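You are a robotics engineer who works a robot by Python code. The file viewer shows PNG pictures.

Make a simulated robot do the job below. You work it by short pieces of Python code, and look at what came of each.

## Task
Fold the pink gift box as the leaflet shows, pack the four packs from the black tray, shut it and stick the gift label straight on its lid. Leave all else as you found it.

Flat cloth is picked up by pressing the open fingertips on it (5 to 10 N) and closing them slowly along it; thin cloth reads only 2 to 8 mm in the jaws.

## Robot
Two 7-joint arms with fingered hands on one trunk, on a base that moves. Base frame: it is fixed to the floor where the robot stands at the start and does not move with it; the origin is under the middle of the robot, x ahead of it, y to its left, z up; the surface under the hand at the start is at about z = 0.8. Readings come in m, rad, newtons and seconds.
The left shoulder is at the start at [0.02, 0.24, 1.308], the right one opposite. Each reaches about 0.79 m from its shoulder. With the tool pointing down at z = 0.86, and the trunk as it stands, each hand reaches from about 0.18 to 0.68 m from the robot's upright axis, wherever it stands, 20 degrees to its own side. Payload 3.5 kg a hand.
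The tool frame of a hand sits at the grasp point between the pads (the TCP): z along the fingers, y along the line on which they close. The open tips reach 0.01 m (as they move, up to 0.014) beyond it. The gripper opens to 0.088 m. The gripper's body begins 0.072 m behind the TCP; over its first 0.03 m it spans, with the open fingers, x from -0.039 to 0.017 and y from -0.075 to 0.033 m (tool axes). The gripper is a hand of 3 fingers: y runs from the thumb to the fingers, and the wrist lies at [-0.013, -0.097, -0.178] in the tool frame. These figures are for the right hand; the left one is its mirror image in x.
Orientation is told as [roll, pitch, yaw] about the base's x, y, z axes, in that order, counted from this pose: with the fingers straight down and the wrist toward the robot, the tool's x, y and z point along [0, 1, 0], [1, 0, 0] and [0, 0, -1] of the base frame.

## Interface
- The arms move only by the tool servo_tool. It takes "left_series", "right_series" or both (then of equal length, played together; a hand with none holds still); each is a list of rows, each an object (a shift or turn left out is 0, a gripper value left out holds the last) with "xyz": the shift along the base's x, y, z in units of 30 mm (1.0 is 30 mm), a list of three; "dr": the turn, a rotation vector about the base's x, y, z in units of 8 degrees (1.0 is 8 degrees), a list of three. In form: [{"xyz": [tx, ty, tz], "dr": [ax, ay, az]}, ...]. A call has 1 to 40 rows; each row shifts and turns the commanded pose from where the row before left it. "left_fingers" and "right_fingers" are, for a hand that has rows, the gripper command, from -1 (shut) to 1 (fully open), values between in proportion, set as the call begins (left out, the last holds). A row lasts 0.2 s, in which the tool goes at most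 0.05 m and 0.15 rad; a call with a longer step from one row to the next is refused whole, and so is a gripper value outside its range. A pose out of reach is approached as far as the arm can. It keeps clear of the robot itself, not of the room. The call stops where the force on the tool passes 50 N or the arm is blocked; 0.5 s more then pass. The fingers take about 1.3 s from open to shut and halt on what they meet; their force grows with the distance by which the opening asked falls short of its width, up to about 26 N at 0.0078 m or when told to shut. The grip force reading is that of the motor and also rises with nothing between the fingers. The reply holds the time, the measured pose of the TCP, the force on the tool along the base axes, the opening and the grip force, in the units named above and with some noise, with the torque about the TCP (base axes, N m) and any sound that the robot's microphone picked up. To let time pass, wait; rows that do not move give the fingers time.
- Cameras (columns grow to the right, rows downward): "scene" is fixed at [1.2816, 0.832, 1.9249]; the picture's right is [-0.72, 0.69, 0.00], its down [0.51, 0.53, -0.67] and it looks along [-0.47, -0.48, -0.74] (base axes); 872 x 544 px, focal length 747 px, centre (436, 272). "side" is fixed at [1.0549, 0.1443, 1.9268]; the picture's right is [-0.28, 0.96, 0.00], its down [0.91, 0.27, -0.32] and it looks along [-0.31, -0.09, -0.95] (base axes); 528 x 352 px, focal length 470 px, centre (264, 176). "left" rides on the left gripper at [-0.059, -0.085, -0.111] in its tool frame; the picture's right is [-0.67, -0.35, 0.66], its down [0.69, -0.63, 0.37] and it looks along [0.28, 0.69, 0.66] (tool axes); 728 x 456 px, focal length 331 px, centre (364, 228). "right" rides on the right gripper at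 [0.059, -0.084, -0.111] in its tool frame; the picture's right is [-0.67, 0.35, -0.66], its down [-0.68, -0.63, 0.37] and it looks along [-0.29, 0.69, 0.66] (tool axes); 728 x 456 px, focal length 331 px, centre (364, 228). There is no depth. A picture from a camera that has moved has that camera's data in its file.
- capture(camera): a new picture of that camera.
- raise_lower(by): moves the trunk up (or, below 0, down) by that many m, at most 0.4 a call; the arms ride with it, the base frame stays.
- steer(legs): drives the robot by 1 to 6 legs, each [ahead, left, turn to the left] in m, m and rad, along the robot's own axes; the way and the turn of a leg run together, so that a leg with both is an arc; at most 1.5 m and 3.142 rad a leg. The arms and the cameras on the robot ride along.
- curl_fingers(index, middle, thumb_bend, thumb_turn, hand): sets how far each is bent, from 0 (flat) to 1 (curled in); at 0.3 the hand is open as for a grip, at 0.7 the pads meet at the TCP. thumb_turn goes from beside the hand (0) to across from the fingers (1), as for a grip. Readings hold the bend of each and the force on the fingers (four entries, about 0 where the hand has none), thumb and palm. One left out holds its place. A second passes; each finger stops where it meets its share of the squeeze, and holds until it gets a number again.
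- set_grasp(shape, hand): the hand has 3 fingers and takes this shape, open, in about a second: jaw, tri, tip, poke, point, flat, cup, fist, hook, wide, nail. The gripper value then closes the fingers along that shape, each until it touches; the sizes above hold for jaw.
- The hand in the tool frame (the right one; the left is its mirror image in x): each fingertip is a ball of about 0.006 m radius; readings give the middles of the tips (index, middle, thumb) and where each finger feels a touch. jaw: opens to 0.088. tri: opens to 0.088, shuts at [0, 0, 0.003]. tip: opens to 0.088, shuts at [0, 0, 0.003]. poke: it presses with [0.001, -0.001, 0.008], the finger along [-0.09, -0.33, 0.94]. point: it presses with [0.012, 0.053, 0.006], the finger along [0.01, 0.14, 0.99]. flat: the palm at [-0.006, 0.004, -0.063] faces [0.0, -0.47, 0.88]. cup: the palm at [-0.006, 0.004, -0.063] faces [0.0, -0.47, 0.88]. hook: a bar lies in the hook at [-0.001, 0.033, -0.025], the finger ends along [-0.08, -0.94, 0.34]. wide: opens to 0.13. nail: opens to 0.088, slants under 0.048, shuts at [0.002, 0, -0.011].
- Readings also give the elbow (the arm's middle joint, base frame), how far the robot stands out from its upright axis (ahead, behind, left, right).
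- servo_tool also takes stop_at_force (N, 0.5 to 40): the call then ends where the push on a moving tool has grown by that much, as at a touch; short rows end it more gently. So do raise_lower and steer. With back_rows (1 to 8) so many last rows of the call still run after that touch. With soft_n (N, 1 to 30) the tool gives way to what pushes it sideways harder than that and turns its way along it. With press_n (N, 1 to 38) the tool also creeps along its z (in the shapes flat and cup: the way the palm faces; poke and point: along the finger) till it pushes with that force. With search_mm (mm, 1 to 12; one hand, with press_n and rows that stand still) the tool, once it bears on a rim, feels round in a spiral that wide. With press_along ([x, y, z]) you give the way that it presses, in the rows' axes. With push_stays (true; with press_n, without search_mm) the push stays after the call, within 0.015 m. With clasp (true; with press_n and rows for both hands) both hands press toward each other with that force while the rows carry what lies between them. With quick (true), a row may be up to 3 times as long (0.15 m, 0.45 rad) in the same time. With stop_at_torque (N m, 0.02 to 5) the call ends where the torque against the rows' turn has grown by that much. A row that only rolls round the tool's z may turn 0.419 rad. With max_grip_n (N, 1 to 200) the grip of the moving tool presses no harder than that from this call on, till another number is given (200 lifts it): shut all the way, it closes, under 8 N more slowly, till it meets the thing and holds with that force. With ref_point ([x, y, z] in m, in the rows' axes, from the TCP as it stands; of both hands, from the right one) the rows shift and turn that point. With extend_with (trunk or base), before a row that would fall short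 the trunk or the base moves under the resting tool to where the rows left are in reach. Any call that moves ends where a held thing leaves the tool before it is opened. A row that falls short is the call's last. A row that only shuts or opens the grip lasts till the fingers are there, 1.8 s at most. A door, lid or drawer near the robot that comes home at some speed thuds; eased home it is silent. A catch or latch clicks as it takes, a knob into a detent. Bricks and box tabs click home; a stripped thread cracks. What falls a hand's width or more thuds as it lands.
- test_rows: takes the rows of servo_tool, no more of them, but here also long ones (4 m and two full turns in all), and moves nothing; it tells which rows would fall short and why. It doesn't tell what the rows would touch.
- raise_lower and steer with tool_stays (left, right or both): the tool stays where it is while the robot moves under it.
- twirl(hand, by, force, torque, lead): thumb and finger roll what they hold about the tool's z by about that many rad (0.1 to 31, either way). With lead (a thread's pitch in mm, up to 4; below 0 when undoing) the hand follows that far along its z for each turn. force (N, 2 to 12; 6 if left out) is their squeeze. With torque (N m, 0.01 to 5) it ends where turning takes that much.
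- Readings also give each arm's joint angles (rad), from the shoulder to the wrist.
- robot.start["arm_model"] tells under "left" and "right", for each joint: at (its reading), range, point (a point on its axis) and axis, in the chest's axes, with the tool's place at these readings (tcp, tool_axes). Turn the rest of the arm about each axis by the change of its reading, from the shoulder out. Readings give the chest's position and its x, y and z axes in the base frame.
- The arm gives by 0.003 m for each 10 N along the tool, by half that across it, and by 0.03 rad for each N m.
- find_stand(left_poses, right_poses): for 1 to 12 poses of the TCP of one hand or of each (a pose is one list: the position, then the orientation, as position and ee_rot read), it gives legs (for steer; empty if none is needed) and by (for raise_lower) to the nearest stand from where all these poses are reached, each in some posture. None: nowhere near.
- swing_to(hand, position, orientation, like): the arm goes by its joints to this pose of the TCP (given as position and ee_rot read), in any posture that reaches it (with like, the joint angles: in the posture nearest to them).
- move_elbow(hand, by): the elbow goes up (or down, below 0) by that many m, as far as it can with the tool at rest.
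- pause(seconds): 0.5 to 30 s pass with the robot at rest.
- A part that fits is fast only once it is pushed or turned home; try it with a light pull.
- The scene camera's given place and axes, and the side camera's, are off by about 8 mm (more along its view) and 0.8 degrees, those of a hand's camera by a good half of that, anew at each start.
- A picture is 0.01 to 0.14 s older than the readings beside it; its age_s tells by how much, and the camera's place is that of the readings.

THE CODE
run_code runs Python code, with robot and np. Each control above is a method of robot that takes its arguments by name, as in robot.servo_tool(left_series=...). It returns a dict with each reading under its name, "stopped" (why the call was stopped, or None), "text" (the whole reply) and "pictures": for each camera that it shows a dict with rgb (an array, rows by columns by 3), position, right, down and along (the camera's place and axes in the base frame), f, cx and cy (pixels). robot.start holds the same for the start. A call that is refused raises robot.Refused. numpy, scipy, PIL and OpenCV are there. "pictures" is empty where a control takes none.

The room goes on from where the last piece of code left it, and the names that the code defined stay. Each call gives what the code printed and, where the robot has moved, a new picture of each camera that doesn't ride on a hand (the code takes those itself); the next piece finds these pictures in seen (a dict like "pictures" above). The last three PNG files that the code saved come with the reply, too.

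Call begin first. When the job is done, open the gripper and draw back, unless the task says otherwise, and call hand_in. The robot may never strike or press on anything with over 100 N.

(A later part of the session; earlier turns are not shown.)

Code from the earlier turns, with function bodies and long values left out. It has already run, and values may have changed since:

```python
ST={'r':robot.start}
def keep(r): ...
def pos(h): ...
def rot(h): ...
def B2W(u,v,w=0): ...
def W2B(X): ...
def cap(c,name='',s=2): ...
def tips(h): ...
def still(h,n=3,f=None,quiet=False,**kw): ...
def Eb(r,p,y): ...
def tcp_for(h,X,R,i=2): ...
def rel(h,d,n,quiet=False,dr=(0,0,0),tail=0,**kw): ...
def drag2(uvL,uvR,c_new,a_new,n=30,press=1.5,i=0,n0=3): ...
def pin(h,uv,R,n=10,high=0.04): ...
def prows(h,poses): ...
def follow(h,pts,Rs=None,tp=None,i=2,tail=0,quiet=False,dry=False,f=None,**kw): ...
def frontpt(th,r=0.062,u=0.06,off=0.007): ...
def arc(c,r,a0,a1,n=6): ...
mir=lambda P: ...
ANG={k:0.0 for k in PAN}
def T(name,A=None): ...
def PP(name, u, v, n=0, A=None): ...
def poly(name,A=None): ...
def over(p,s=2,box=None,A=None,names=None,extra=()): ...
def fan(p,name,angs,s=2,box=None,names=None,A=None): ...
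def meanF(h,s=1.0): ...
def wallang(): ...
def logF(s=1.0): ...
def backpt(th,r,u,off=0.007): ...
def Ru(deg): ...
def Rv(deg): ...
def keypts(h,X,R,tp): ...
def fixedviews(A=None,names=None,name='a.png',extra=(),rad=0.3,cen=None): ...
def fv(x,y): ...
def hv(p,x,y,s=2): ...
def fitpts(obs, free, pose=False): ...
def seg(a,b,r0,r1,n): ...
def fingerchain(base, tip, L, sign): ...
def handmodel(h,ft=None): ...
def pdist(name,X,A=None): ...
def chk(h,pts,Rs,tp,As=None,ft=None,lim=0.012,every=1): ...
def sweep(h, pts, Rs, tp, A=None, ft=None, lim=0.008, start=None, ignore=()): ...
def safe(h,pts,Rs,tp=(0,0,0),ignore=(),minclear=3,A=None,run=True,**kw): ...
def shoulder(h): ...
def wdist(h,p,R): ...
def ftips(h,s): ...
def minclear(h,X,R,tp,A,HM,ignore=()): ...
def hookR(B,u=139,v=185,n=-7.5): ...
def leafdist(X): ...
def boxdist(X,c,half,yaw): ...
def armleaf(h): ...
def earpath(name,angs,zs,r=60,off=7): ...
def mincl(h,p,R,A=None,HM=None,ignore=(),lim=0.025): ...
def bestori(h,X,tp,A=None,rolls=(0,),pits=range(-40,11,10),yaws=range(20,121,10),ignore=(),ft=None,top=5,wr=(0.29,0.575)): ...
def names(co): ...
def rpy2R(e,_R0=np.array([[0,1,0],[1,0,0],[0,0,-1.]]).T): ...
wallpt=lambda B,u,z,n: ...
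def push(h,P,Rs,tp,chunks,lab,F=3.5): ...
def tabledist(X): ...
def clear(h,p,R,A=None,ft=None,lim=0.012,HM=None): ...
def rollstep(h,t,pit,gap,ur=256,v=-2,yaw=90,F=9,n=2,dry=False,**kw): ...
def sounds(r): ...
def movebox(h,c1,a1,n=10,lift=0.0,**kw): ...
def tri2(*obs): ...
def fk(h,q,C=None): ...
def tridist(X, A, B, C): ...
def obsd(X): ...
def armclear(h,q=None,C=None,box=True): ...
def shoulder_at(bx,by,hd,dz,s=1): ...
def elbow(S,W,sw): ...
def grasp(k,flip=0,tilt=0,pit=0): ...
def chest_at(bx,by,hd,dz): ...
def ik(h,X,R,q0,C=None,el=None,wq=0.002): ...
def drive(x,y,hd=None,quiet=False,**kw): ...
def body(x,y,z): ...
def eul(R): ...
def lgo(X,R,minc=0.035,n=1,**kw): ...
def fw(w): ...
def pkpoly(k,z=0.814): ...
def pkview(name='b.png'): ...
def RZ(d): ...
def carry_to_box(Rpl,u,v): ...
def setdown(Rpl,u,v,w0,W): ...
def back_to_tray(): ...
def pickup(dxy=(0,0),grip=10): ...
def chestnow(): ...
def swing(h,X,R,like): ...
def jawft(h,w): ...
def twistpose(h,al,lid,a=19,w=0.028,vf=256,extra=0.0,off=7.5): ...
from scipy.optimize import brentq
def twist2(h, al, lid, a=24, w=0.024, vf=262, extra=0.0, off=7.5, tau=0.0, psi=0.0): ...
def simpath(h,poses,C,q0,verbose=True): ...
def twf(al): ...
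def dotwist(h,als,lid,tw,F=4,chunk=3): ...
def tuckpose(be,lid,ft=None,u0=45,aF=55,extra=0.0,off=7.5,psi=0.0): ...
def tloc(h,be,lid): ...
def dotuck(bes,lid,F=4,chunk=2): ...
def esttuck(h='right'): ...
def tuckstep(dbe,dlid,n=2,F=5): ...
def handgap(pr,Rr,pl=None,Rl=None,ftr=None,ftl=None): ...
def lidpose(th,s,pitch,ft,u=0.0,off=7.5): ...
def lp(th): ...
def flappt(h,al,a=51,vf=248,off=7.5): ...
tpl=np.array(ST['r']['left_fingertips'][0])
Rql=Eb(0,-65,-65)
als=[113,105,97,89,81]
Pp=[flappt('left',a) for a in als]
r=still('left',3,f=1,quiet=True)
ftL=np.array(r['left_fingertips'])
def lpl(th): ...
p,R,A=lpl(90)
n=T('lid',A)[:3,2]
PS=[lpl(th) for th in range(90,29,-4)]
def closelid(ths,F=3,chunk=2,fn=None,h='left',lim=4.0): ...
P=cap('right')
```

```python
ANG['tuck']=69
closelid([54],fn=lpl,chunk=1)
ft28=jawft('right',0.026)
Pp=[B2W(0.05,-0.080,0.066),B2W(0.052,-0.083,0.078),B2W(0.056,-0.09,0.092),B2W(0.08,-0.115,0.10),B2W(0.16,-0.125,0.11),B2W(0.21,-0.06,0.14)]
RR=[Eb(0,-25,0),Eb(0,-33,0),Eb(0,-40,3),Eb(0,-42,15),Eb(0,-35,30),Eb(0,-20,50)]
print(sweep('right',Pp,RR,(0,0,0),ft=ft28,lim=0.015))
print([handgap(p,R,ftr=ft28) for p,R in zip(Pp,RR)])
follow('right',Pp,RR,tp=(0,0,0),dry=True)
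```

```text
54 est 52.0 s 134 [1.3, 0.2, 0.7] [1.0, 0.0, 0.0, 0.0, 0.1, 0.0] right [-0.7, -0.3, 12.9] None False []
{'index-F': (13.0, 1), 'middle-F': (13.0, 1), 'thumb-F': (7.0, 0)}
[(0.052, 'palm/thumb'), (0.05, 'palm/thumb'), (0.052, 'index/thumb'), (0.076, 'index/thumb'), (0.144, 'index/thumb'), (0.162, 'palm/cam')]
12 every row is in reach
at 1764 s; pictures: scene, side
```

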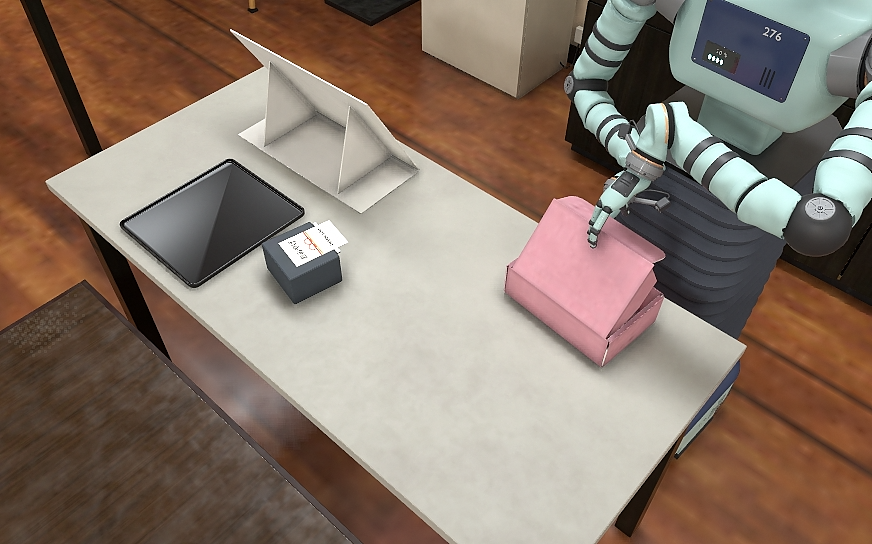

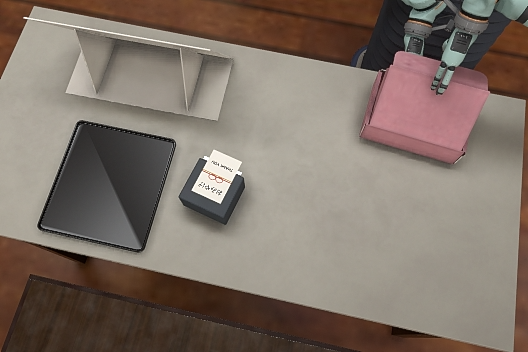

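```python
r=rel('right',[0,0,0.003],1,quiet=True)
r=still('right',5,f=fw(0.026),max_grip_n=200,quiet=True);print(r['left_finger forces'],r['right_fingertips'])
r=follow('right',Pp[:4],RR[:4],tp=(0,0,0),stop_at_force=3,quiet=True);print(r['stopped']);assert not r['stopped']
r=follow('right',Pp[4:],RR[4:],tp=(0,0,0),quiet=True)
closelid([49,46,43,40,37,34],fn=lpl)
P=cap('right');over(P).save('b.png');P2=cap('left');over(P2).save('c.png');fixedviews(name='a.png',cen=B2W(0,0.0,0.1),rad=0.22)
```

```text
[1.0, 0.0, 0.0, 0.0, 0.1, 0.0] [[0.0047, 0.0187, 0.0047], [-0.0093, 0.0189, 0.0029], [0.0006, -0.0206, 0.0018]]
None
46 est 44.2 s 135 [0.6, 0.0, 1.0] [1.4, 0.1, 0.0, 0.0, 0.0, 0.1] right [0.3, -0.4, 0.4] None False []
40 est 38.6 s 134 [0.9, -0.8, 1.0] [1.8, 0.0, 0.0, 0.0, 0.0, 0.0] right [-0.3, 0.4, 0.7] None False []
34 est 32.0 s 131 [0.5, 1.0, 2.0] [1.5, 0.0, 0.0, 0.1, 0.0, 0.1] right [-0.7, 0.1, -0.2] None False []
at 1779 s; pictures: scene, side, b.png, c.png, a.png
```

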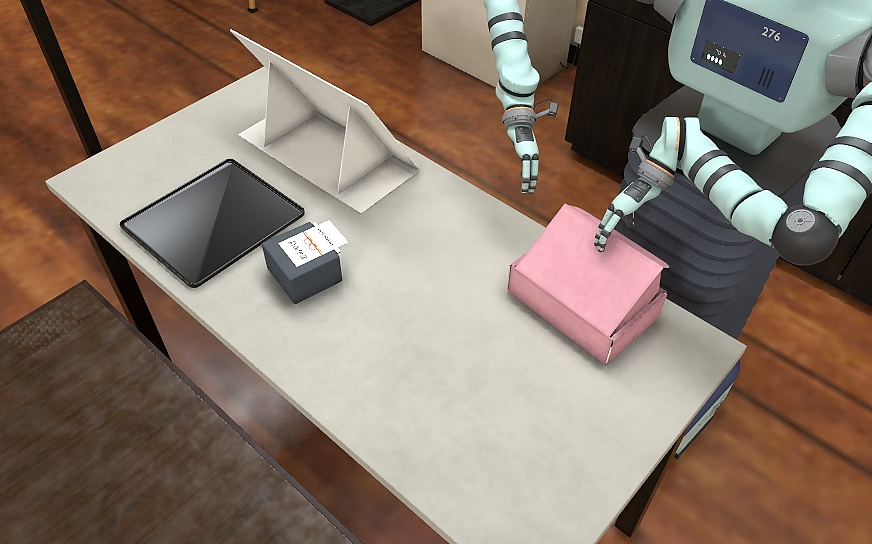

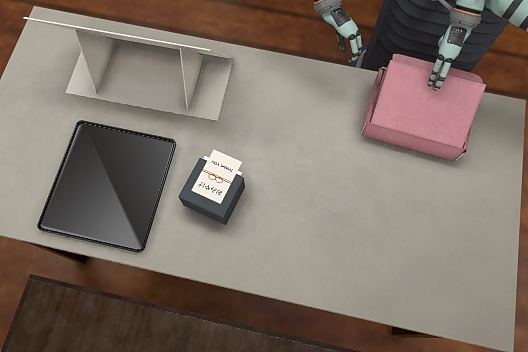

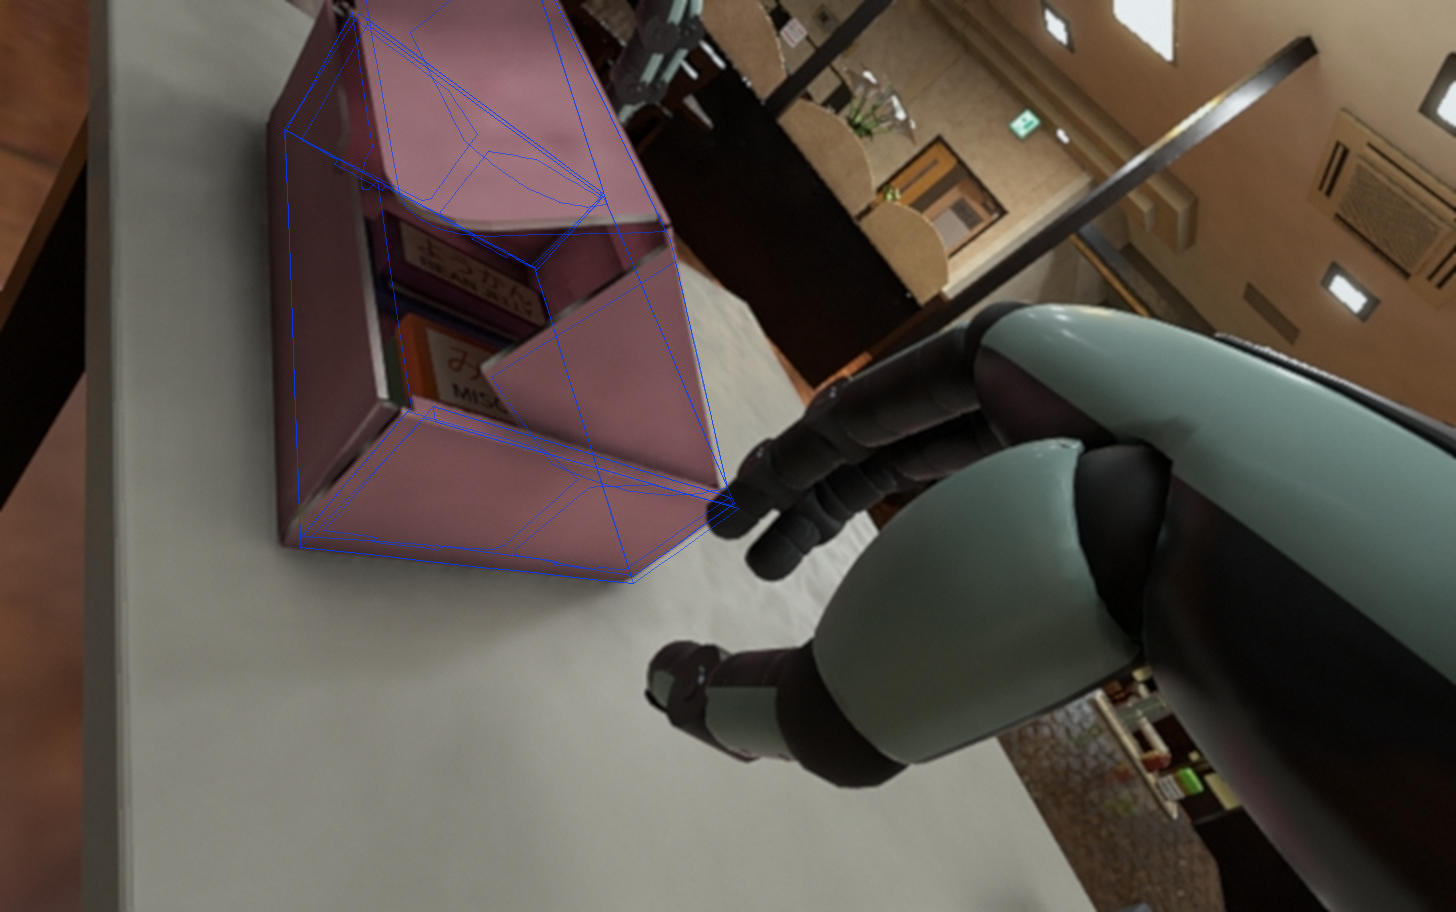

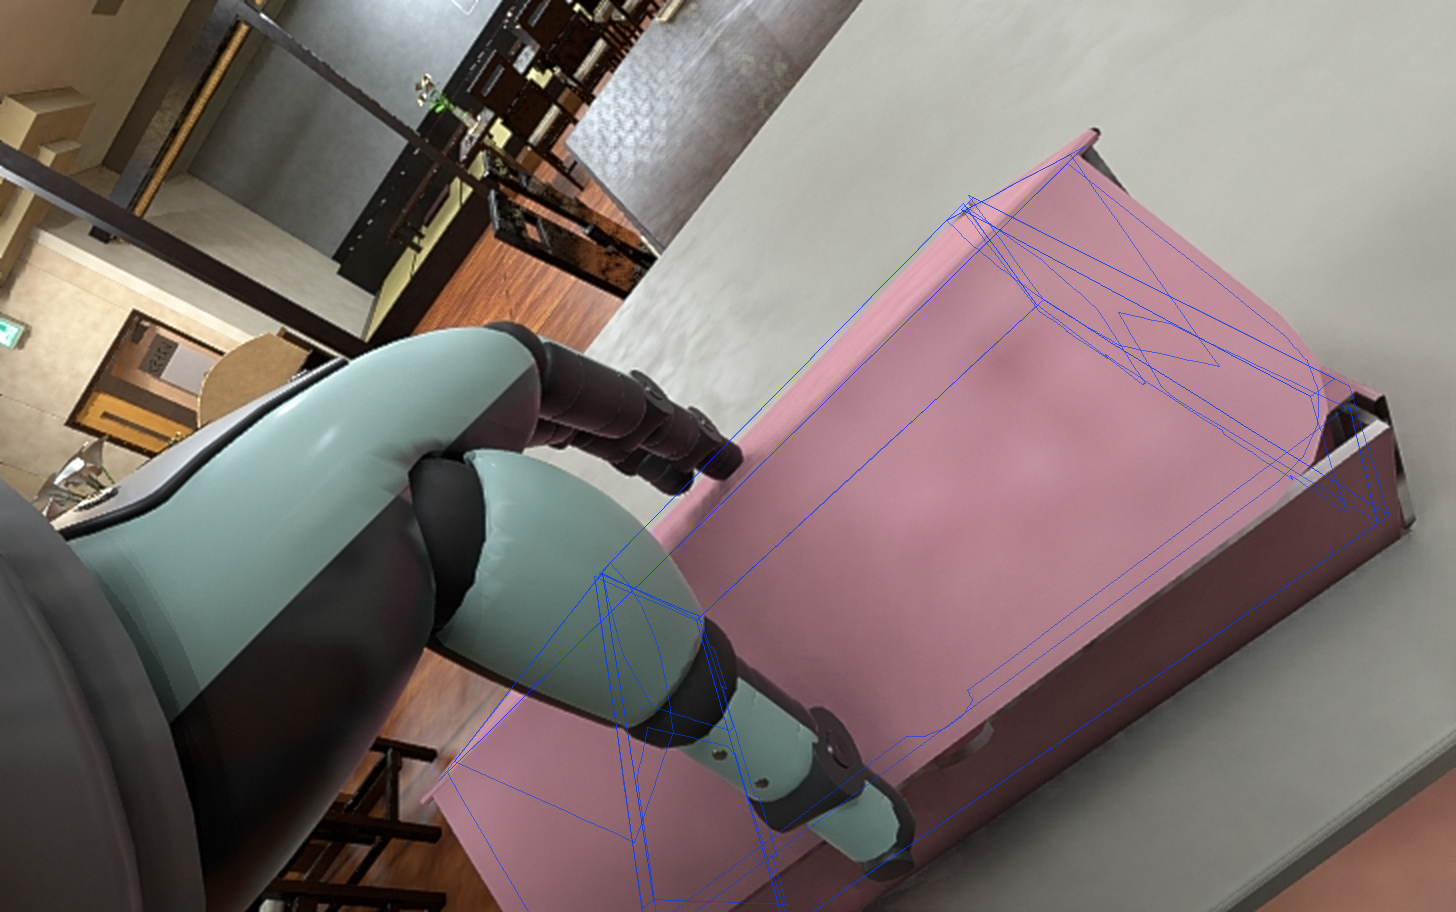

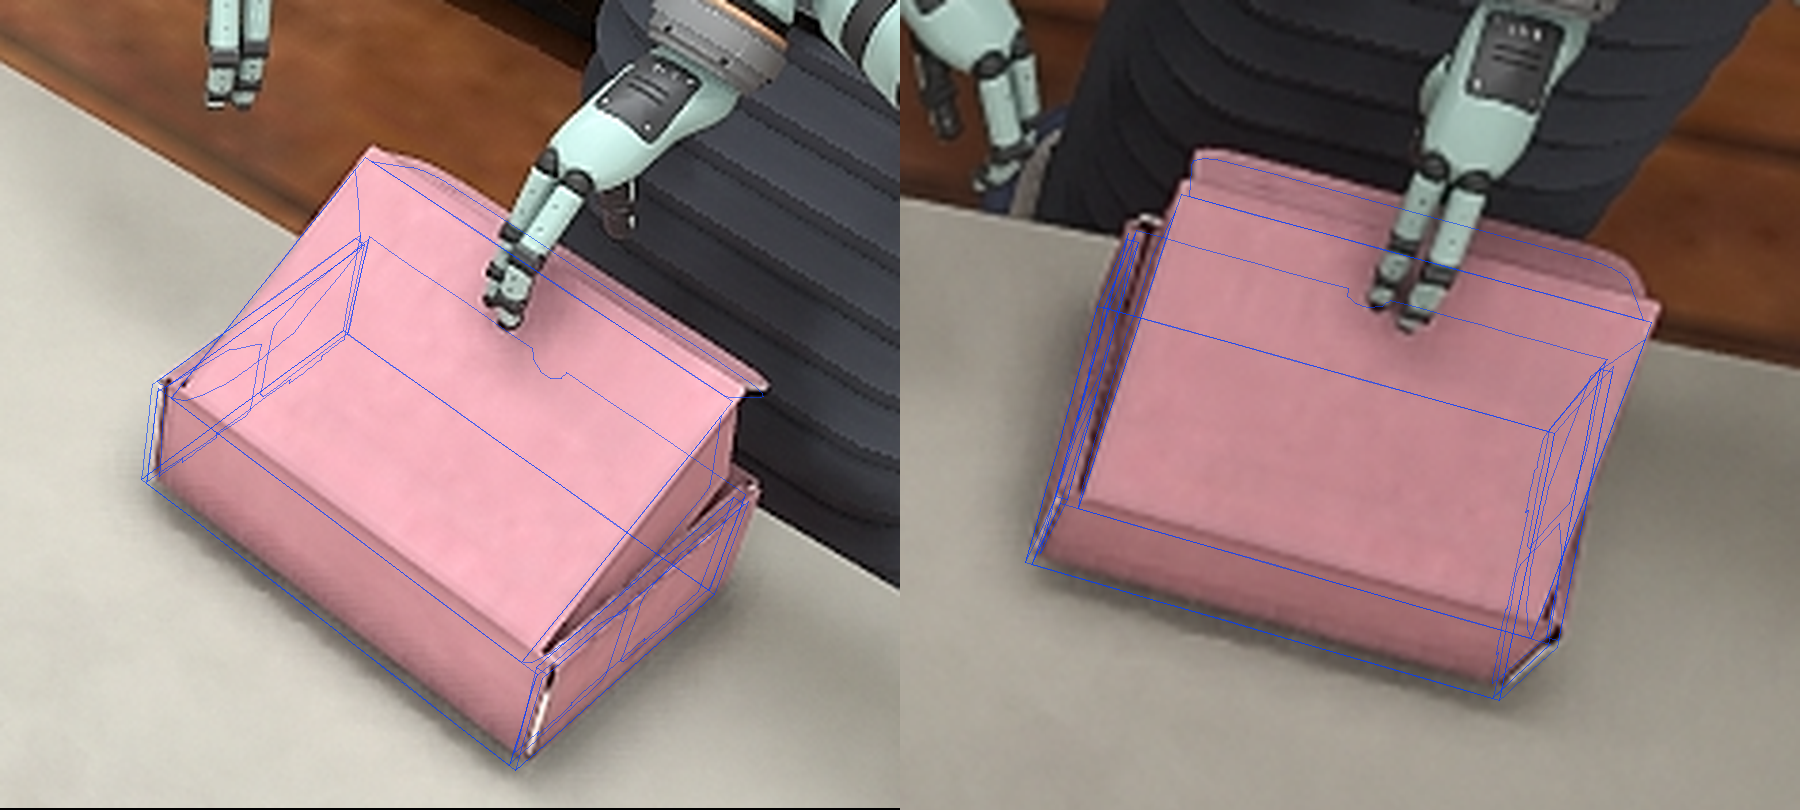

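```python
fitpts([('lid',-112,308,fv(746,391)),('lid',112,308,fv(372,149)),('lid',112,308,fv(1185,183)),('lid',-112,308,fv(1660,305)),('lid',112,308,hv(P2,1097,131)),('lid',-112,308,hv(P2,423,802)),('lid',112,308,hv(P,665,225)),
 ('base',-124.5,79.5,fv(530,757)),('base',124.5,79.5,fv(157,474)),('base',124.5,79.5,fv(1037,550)),('base',-124.5,79.5,fv(1502,683)),('base',124.5,-79.5,hv(P2,1410,530)),('base',124.5,-79.5,hv(P,282,545)),('base',-124.5,-79.5,hv(P,268,126)),
 ('F',121,-152.5,hv(P2,1386,422)),('F',121,-152.5,hv(P,386,402)),('F',11,-152.5,hv(P2,985,722)),('tuck',104,368,hv(P2,1335,400)),('tuck',104,368,hv(P,445,222)),('tuck',-104,368,fv(766,386))],['lid','tuck','F'],pose=True)
print(np.round(W2B(tips('left'))*1000,1).tolist())
r=still('right',5,f=-1,max_grip_n=200,quiet=True);ftS=np.array(r['right_fingertips']);print(ftS)
Rs_=Eb(0,0,90)
Pp=[B2W(0.21,0.04,0.14),B2W(0.15,0.125,0.10),B2W(0.03,0.115,0.062)];RR=[Eb(0,-10,70),Rs_,Rs_]
print([handgap(p,R) for p,R in zip(Pp,RR)])
safe('right',Pp,RR)
print(armclear('right'),ST['r']['right_joint angles'],clear('right',B2W(0.0,0.0795+0.0015+0.012,0.062),Rs_,lim=0.01))
P=cap('right');over(P).save('b.png');P2=cap('left');over(P2).save('c.png')
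```

```text
{'lid': 55.8, 'tuck': 74.0, 'F': 86.4} [0.4294 0.367  0.8   ] -1.0706266573043126 res mm [-1.6 -0.8 -0.2 -0.6 -0.   0.2 -1.2  1.1 -1.3  1.2  0.6 -0.7  1.7 -0.2 -0.3  2.3 -2.5  0.3 -3.2  1.5  1.9  1.4  1.3 -0.1 -1.   0.3 -1.6 -4.7 -0.1
  0.3 -0.2 -0.4  0.7 -0.9 -1.2 -0.8 -3.7 -0.2  0.2  0.3]
[[7.0, -23.7, 148.8], [-8.0, -16.5, 151.0], [-1.0, -116.2, 140.1]]
[[ 0.0045 -0.0027  0.0007]
 [-0.0113  0.0007  0.0014]
 [-0.002   0.0039 -0.0007]]
[(0.188, 'index/index'), (0.174, 'index/index'), (0.113, 'palm/middle')]
9 every row is in reach
right p [0.545  0.3324 0.8659] e [-0.3  0.2 88.7] F [0.4, -0.6, 0.2] w 0.0 ff [0.1, 0.1, 0.0, 0.0, 0.0, 0.1]
  >> left_touch: [[-0.005, 0.038, 0.0072], -, -]
  >> stops so far: 1, the hardest at 52 N
t 1784.4 stopped None
   tips [[35.2, 111.8, 65.2], [31.8, 127.6, 64.6], [28.6, 118.3, 66.6]]
(0.081, 'box') [1.169, 0.515, -1.473, 0.988, 2.346, -0.908, -0.986] ['index-B:2', 'thumb-B:8', 'index-lid:2', 'thumb-lid:8']
at 1784 s; pictures: scene, side, b.png, c.png
```

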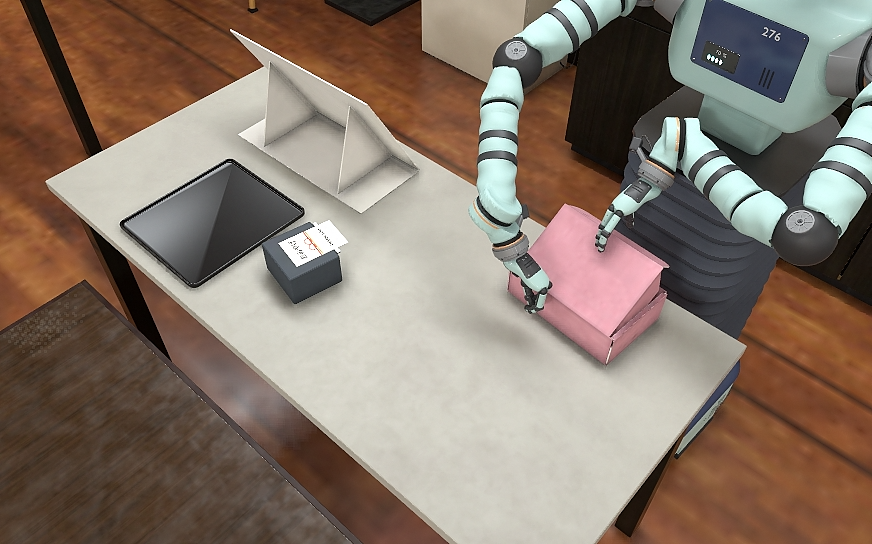

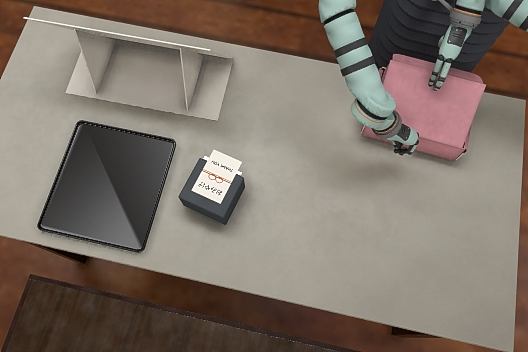

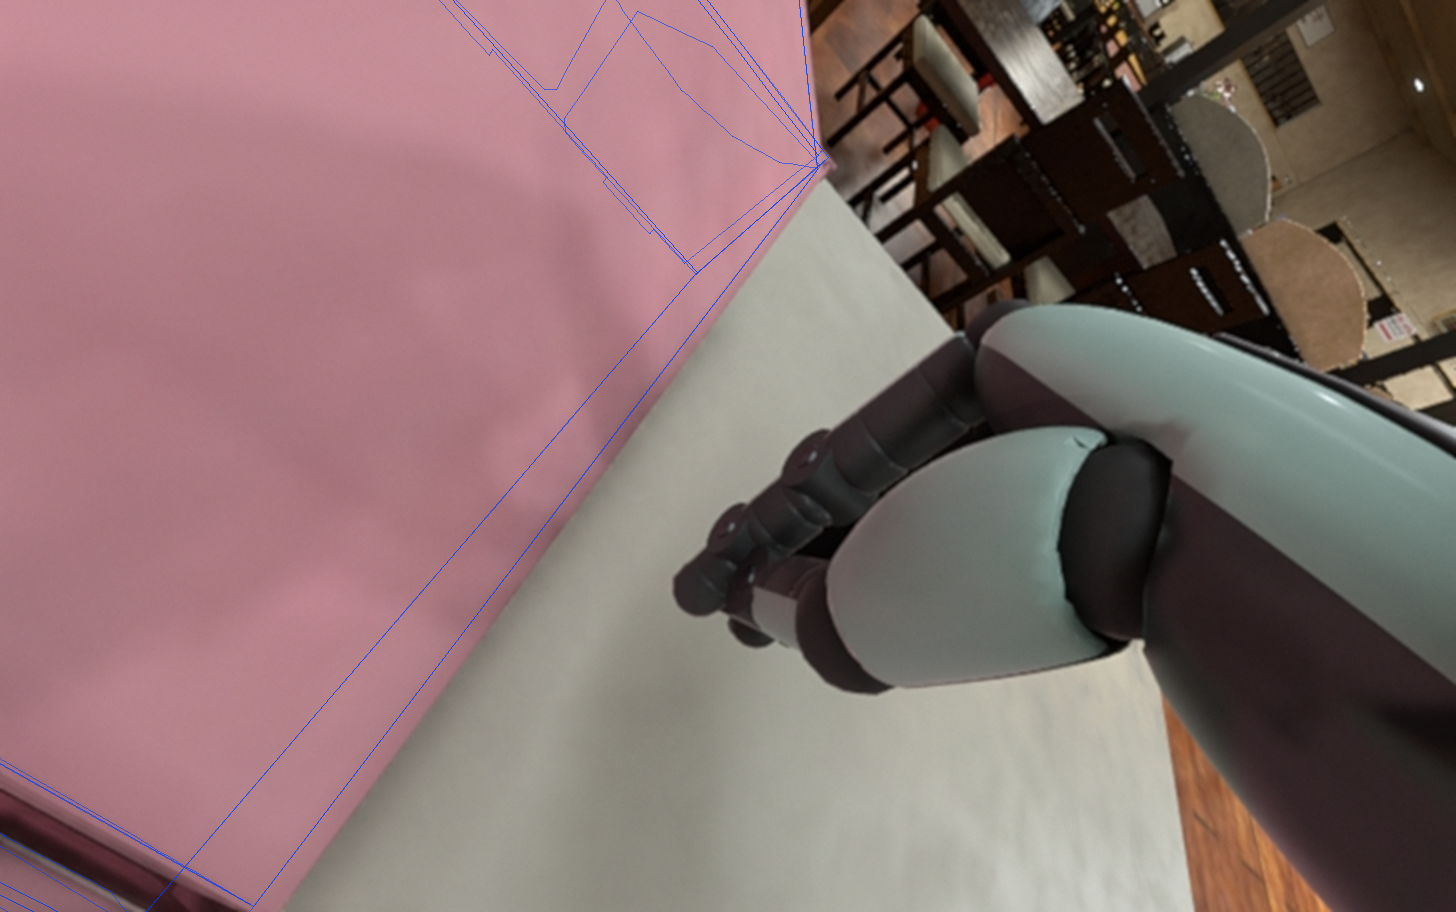

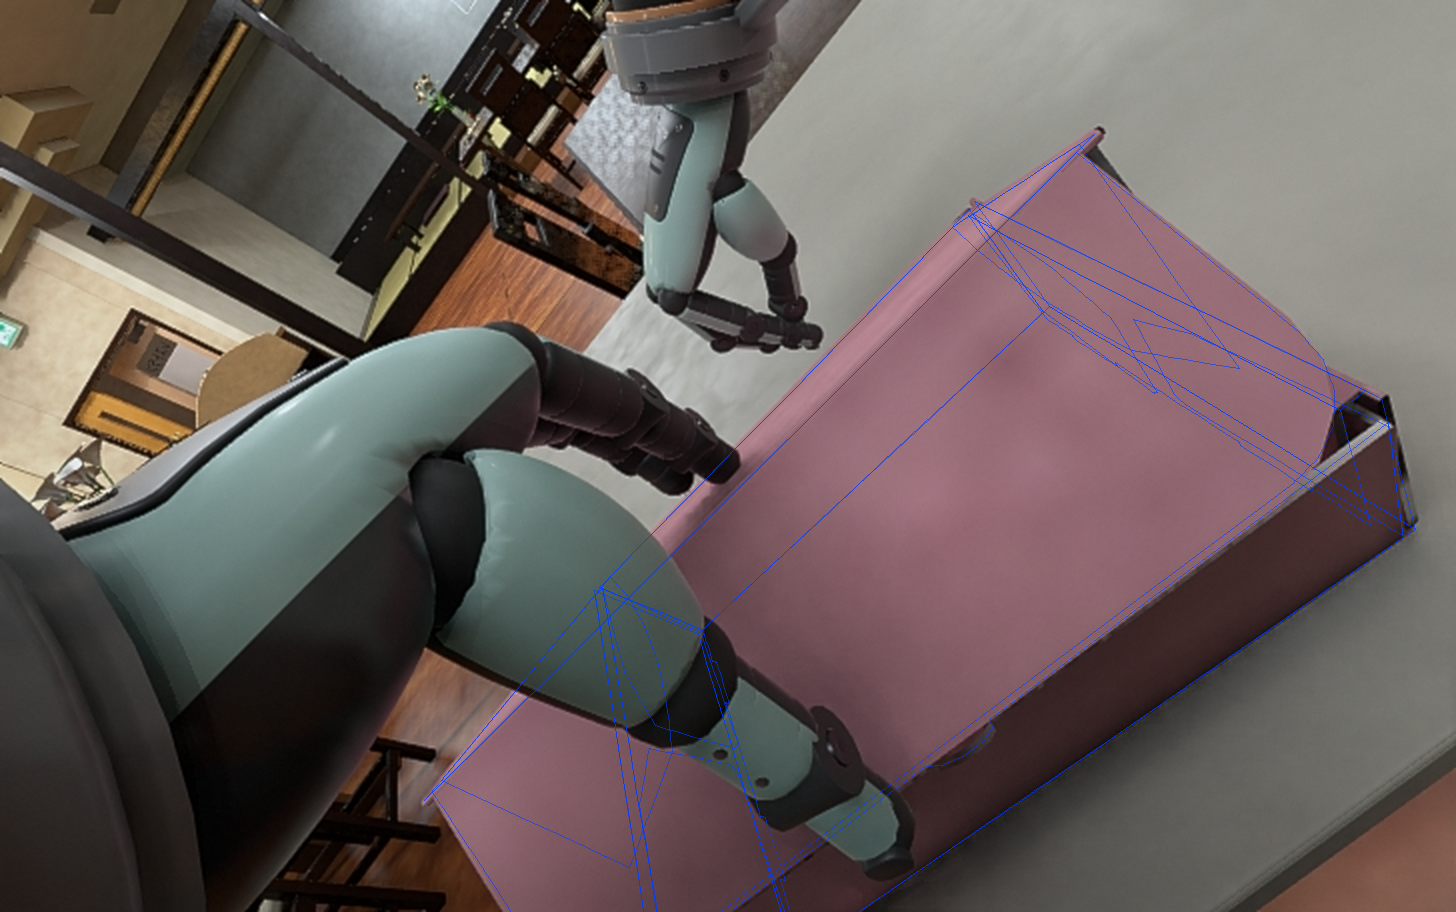

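```python
r=follow('right',[B2W(0.0,0.105,0.064),B2W(0.0,0.0925,0.064)],Rs_,tp=(0,0,0),stop_at_force=1.5)
def entrypose(th,be,ft,a=46,u=0.0,off=7.5,offF=7.5):
    A={'lid':90-th-(ANG['B']-90),'tuck':be};X=PP('tuck',u,308+a,-off,A);Mi=np.linalg.inv(T('lid',A))
    def f(pi):
        R=Eb(0,pi,0);p=X-R@ft[2];return max((Mi@np.r_[p+R@ft[k],1])[2] for k in (0,1))*1000+offF
    pi=brentq(f,-50,30);R=Eb(0,pi,0);p=X-R@ft[2]
    return p,R,A,pi,[(Mi@np.r_[p+R@ft[k],1])[1]*1000-152.5 for k in (0,1)]
for w,dv in ((0.078,0.004),(0.070,0.004),(0.062,0.004),(0.056,0.003)):
    Y=rot('left')[:,1]
    r=keep(robot.servo_tool(left_series=[{'xyz':list(Y*dv/0.03)},{},{}],left_fingers=fw(w)))
    print(w,np.round(W2B(tips('left'))*1000,1).tolist(),r['left_finger forces'],r['right_finger forces'],r['stopped'])
ftE=np.array(r['left_fingertips']);print(ftE)
for th,be in [(33.5,72),(31,85),(30,95),(29.5,103),(25,103),(20,101)]:
    p,R,A,pi,s=entrypose(th,be,ftE);print(th,be,round(pi,1),np.round(s),np.round(W2B(p)*1000),clear('left',p,R,A,ftE,lim=0.008),np.round(W2B(PP('tuck',0,375,-1.5,A))*1000,1),handgap(pos('right'),rot('right'),p,R))
print(np.round(W2B(pos('left'))*1000),ST['r']['left_ee_rot'])
P2=cap('left');over(P2).save('c.png')
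```

```text
right p [0.5243 0.3646 0.8633] e [ 0.2 -0.1 88.9] F [-0.2, 0.5, -0.2] w 0.0 ff [0.1, 0.1, 0.2, 0.1, 0.0, 0.0]
  >> left_touch: [[-0.0053, 0.0385, 0.0078], -, -]
  >> stops so far: 1, the hardest at 52 N
t 1786.8 stopped None
   tips [[3.4, 90.5, 62.6], [-0.0, 106.3, 61.9], [-3.2, 97.0, 64.0]]
0.078 [[3.7, -16.5, 151.5], [-10.0, -17.5, 151.9], [-2.0, -107.3, 139.3]] [0.3, 0.8, 0.0, 0.0, 0.0, 0.0] [0.0, 0.0, 0.0, 0.1, 0.1, 0.1] None
0.07 [[5.2, -15.3, 149.6], [-9.2, -16.4, 151.7], [0.2, -92.9, 140.2]] [0.8, 0.3, 0.0, 0.0, 0.2, 0.0] [0.0, 0.0, 0.1, 0.0, 0.1, 0.0] None
0.062 [[5.9, -14.8, 150.8], [-7.2, -15.7, 152.0], [1.5, -88.0, 140.9]] [0.6, 0.3, 0.1, 0.0, 1.0, 0.1] [0.1, 0.1, 0.0, 0.0, 0.0, 0.1] None
0.056 [[6.7, -13.7, 148.0], [-7.9, -13.8, 149.2], [1.1, -82.1, 140.4]] [0.7, 0.5, 0.0, 0.1, 1.6, 0.0] [0.0, 0.0, 0.0, 0.1, 0.0, 0.0] None
[[-0.0054  0.036   0.0047]
 [ 0.0092  0.036   0.0035]
 [-0.0001 -0.0329  0.0032]]
33.5 72 -13.0 [128. 129.] [ -0. -60. 148.] ['index-lid:1', 'middle-lid:2', 'thumb-tuck:1'] [   0.  -104.2  119.3] (0.081, 'cam/index')
31 85 -20.1 [123. 123.] [ -0. -58. 136.] ['index-lid:1', 'middle-lid:1', 'thumb-tuck:1'] [ -0.  -95.  100.8] (0.083, 'cam/index')
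30 95 -22.8 [116. 117.] [ -0. -53. 129.] ['index-lid:1', 'middle-lid:1', 'thumb-tuck:1'] [ -0.  -85.5  91.7] (0.082, 'cam/index')
29.5 103 -23.3 [110. 111.] [ -0. -48. 125.] ['index-lid:1', 'middle-lid:1', 'thumb-tuck:1'] [ -0.  -76.9  86.8] (0.081, 'cam/index')
25 103 -27.8 [110. 111.] [ -0. -51. 114.] ['index-lid:1', 'middle-lid:1', 'thumb-tuck:1'] [ -0.  -77.5  74.5] (0.086, 'cam/index')
20 101 -32.9 [111. 112.] [ -0. -56. 104.] ['thumb-F:8', 'index-lid:1', 'middle-lid:1', 'thumb-tuck:1'] [ -0.  -79.2  61.2] (0.093, 'cam/index')
[  1. -50. 148.] [-0.001, -0.133, -0.023]
at 1792 s; pictures: scene, side, c.png
```

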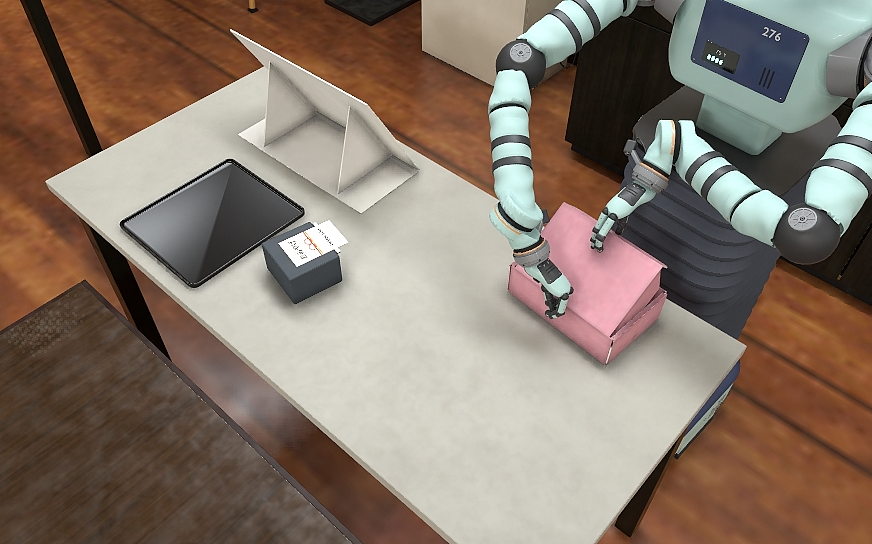

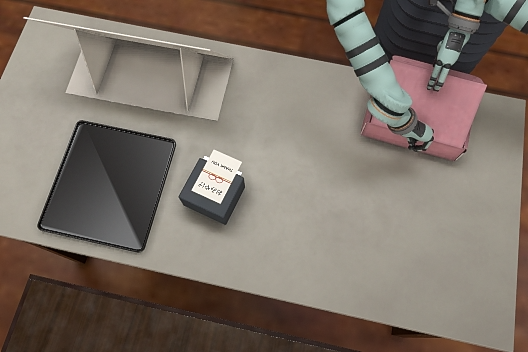

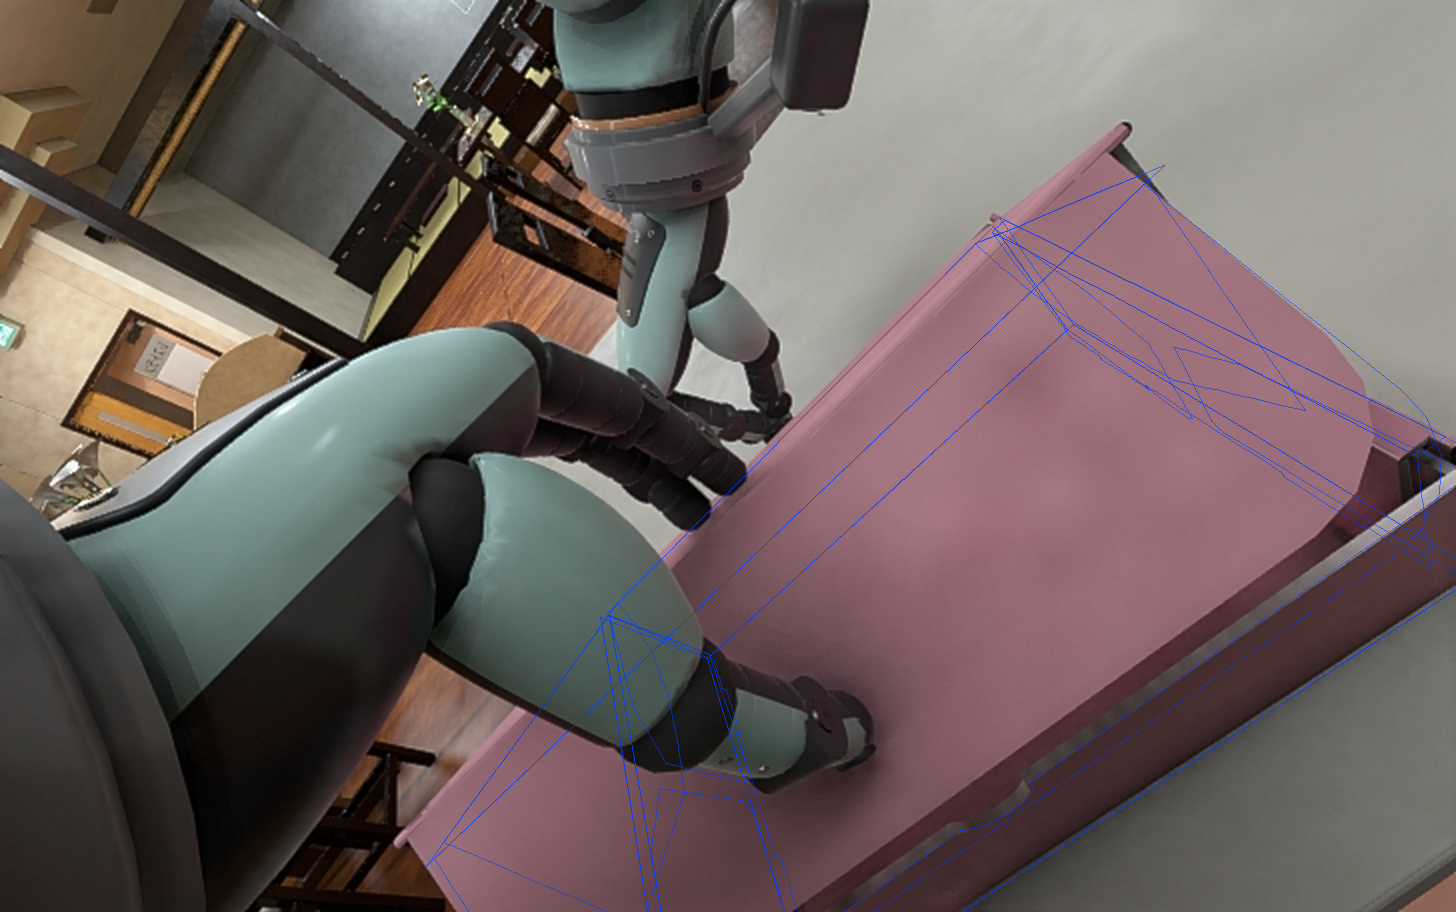

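```python
fitpts([('lid',112,308,hv(P2,1128,126)),('lid',-112,308,hv(P2,398,844)),('tuck',104.56,367.6,hv(P2,1374,455)),('tuck',107.1,362.5,hv(P2,1365,385)),('tuck',100.6,371.6,hv(P2,1359,495))],['lid','tuck'])
print(tloc('left',ANG['tuck'],ANG['lid']))
def doentry(seq,a,F=5):
    for th,be in seq:
        p,R,A,pi,s=entrypose(th,be,ftE,a=a)
        r=follow('left',[p],[R],tp=(0,0,0),stop_at_force=F,quiet=True);ANG.update(A)
        print(th,be,np.round(W2B(tips('left'))*1000).tolist(),r['left_wrist_force'],r['left_finger forces'],'stop',r['right_wrist_force'],r['right_finger forces'],r['stopped'],sounds(r))
        if r['stopped'] or 'out of reach' in r['text']: return False
    return True
doentry([(34,85),(33,89),(32,93),(31,97),(30,100),(29.5,103)],39)
P2=cap('left');over(P2).save('c.png');fixedviews(name='a.png',cen=B2W(0,0.0,0.1),rad=0.22)
```

```text
{'lid': 53.5, 'tuck': 84.9} [0.4294 0.367  0.8   ] -1.0706266573043126 res mm [ 2.1  2.9  3.5  2.1  0.2 -6.8  0.1  1.5  2.8 -8.1]
[[7.0, -9.0, 36.0], [-8.0, -10.0, 36.0], [1.0, 42.0, -10.0]]
34 85 [[7.0, -13.0, 147.0], [-7.0, -14.0, 148.0], [2.0, -77.0, 139.0]] [-0.6, -0.3, 1.2] [0.9, 0.8, 0.0, 0.0, 2.0, 0.0] stop [-0.2, 0.4, -0.3] [0.1, 0.0, 0.1, 0.1, 0.0, 0.0] None []
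33 89 [[4.0, -17.0, 141.0], [-9.0, -18.0, 141.0], [-1.0, -78.0, 131.0]] [-1.2, -0.2, 2.0] [0.0, 0.4, 0.0, 0.1, 2.2, 0.0] stop [-0.3, -0.3, 0.2] [0.1, 0.0, 0.0, 0.0, 0.0, 0.1] None []
32 93 [[4.0, -15.0, 140.0], [-10.0, -17.0, 140.0], [-1.0, -79.0, 128.0]] [-1.6, -0.1, 1.9] [0.1, 0.0, 0.0, 0.1, 2.2, 0.0] stop [0.2, -0.7, -0.2] [0.0, 0.0, 0.0, 0.0, 0.0, 0.1] None []
31 97 [[5.0, -12.0, 135.0], [-9.0, -12.0, 137.0], [0.0, -78.0, 119.0]] [-2.0, -0.7, 1.1] [0.0, 0.0, 0.0, 0.1, 1.5, 0.0] stop [0.7, 0.1, -0.2] [0.0, 0.1, 0.1, 0.0, 0.1, 0.0] stopped in row 1 (left hand): the held thing left the tool; the commanded pose is now the measured one []
at 1795 s; pictures: scene, side, c.png, a.png
```

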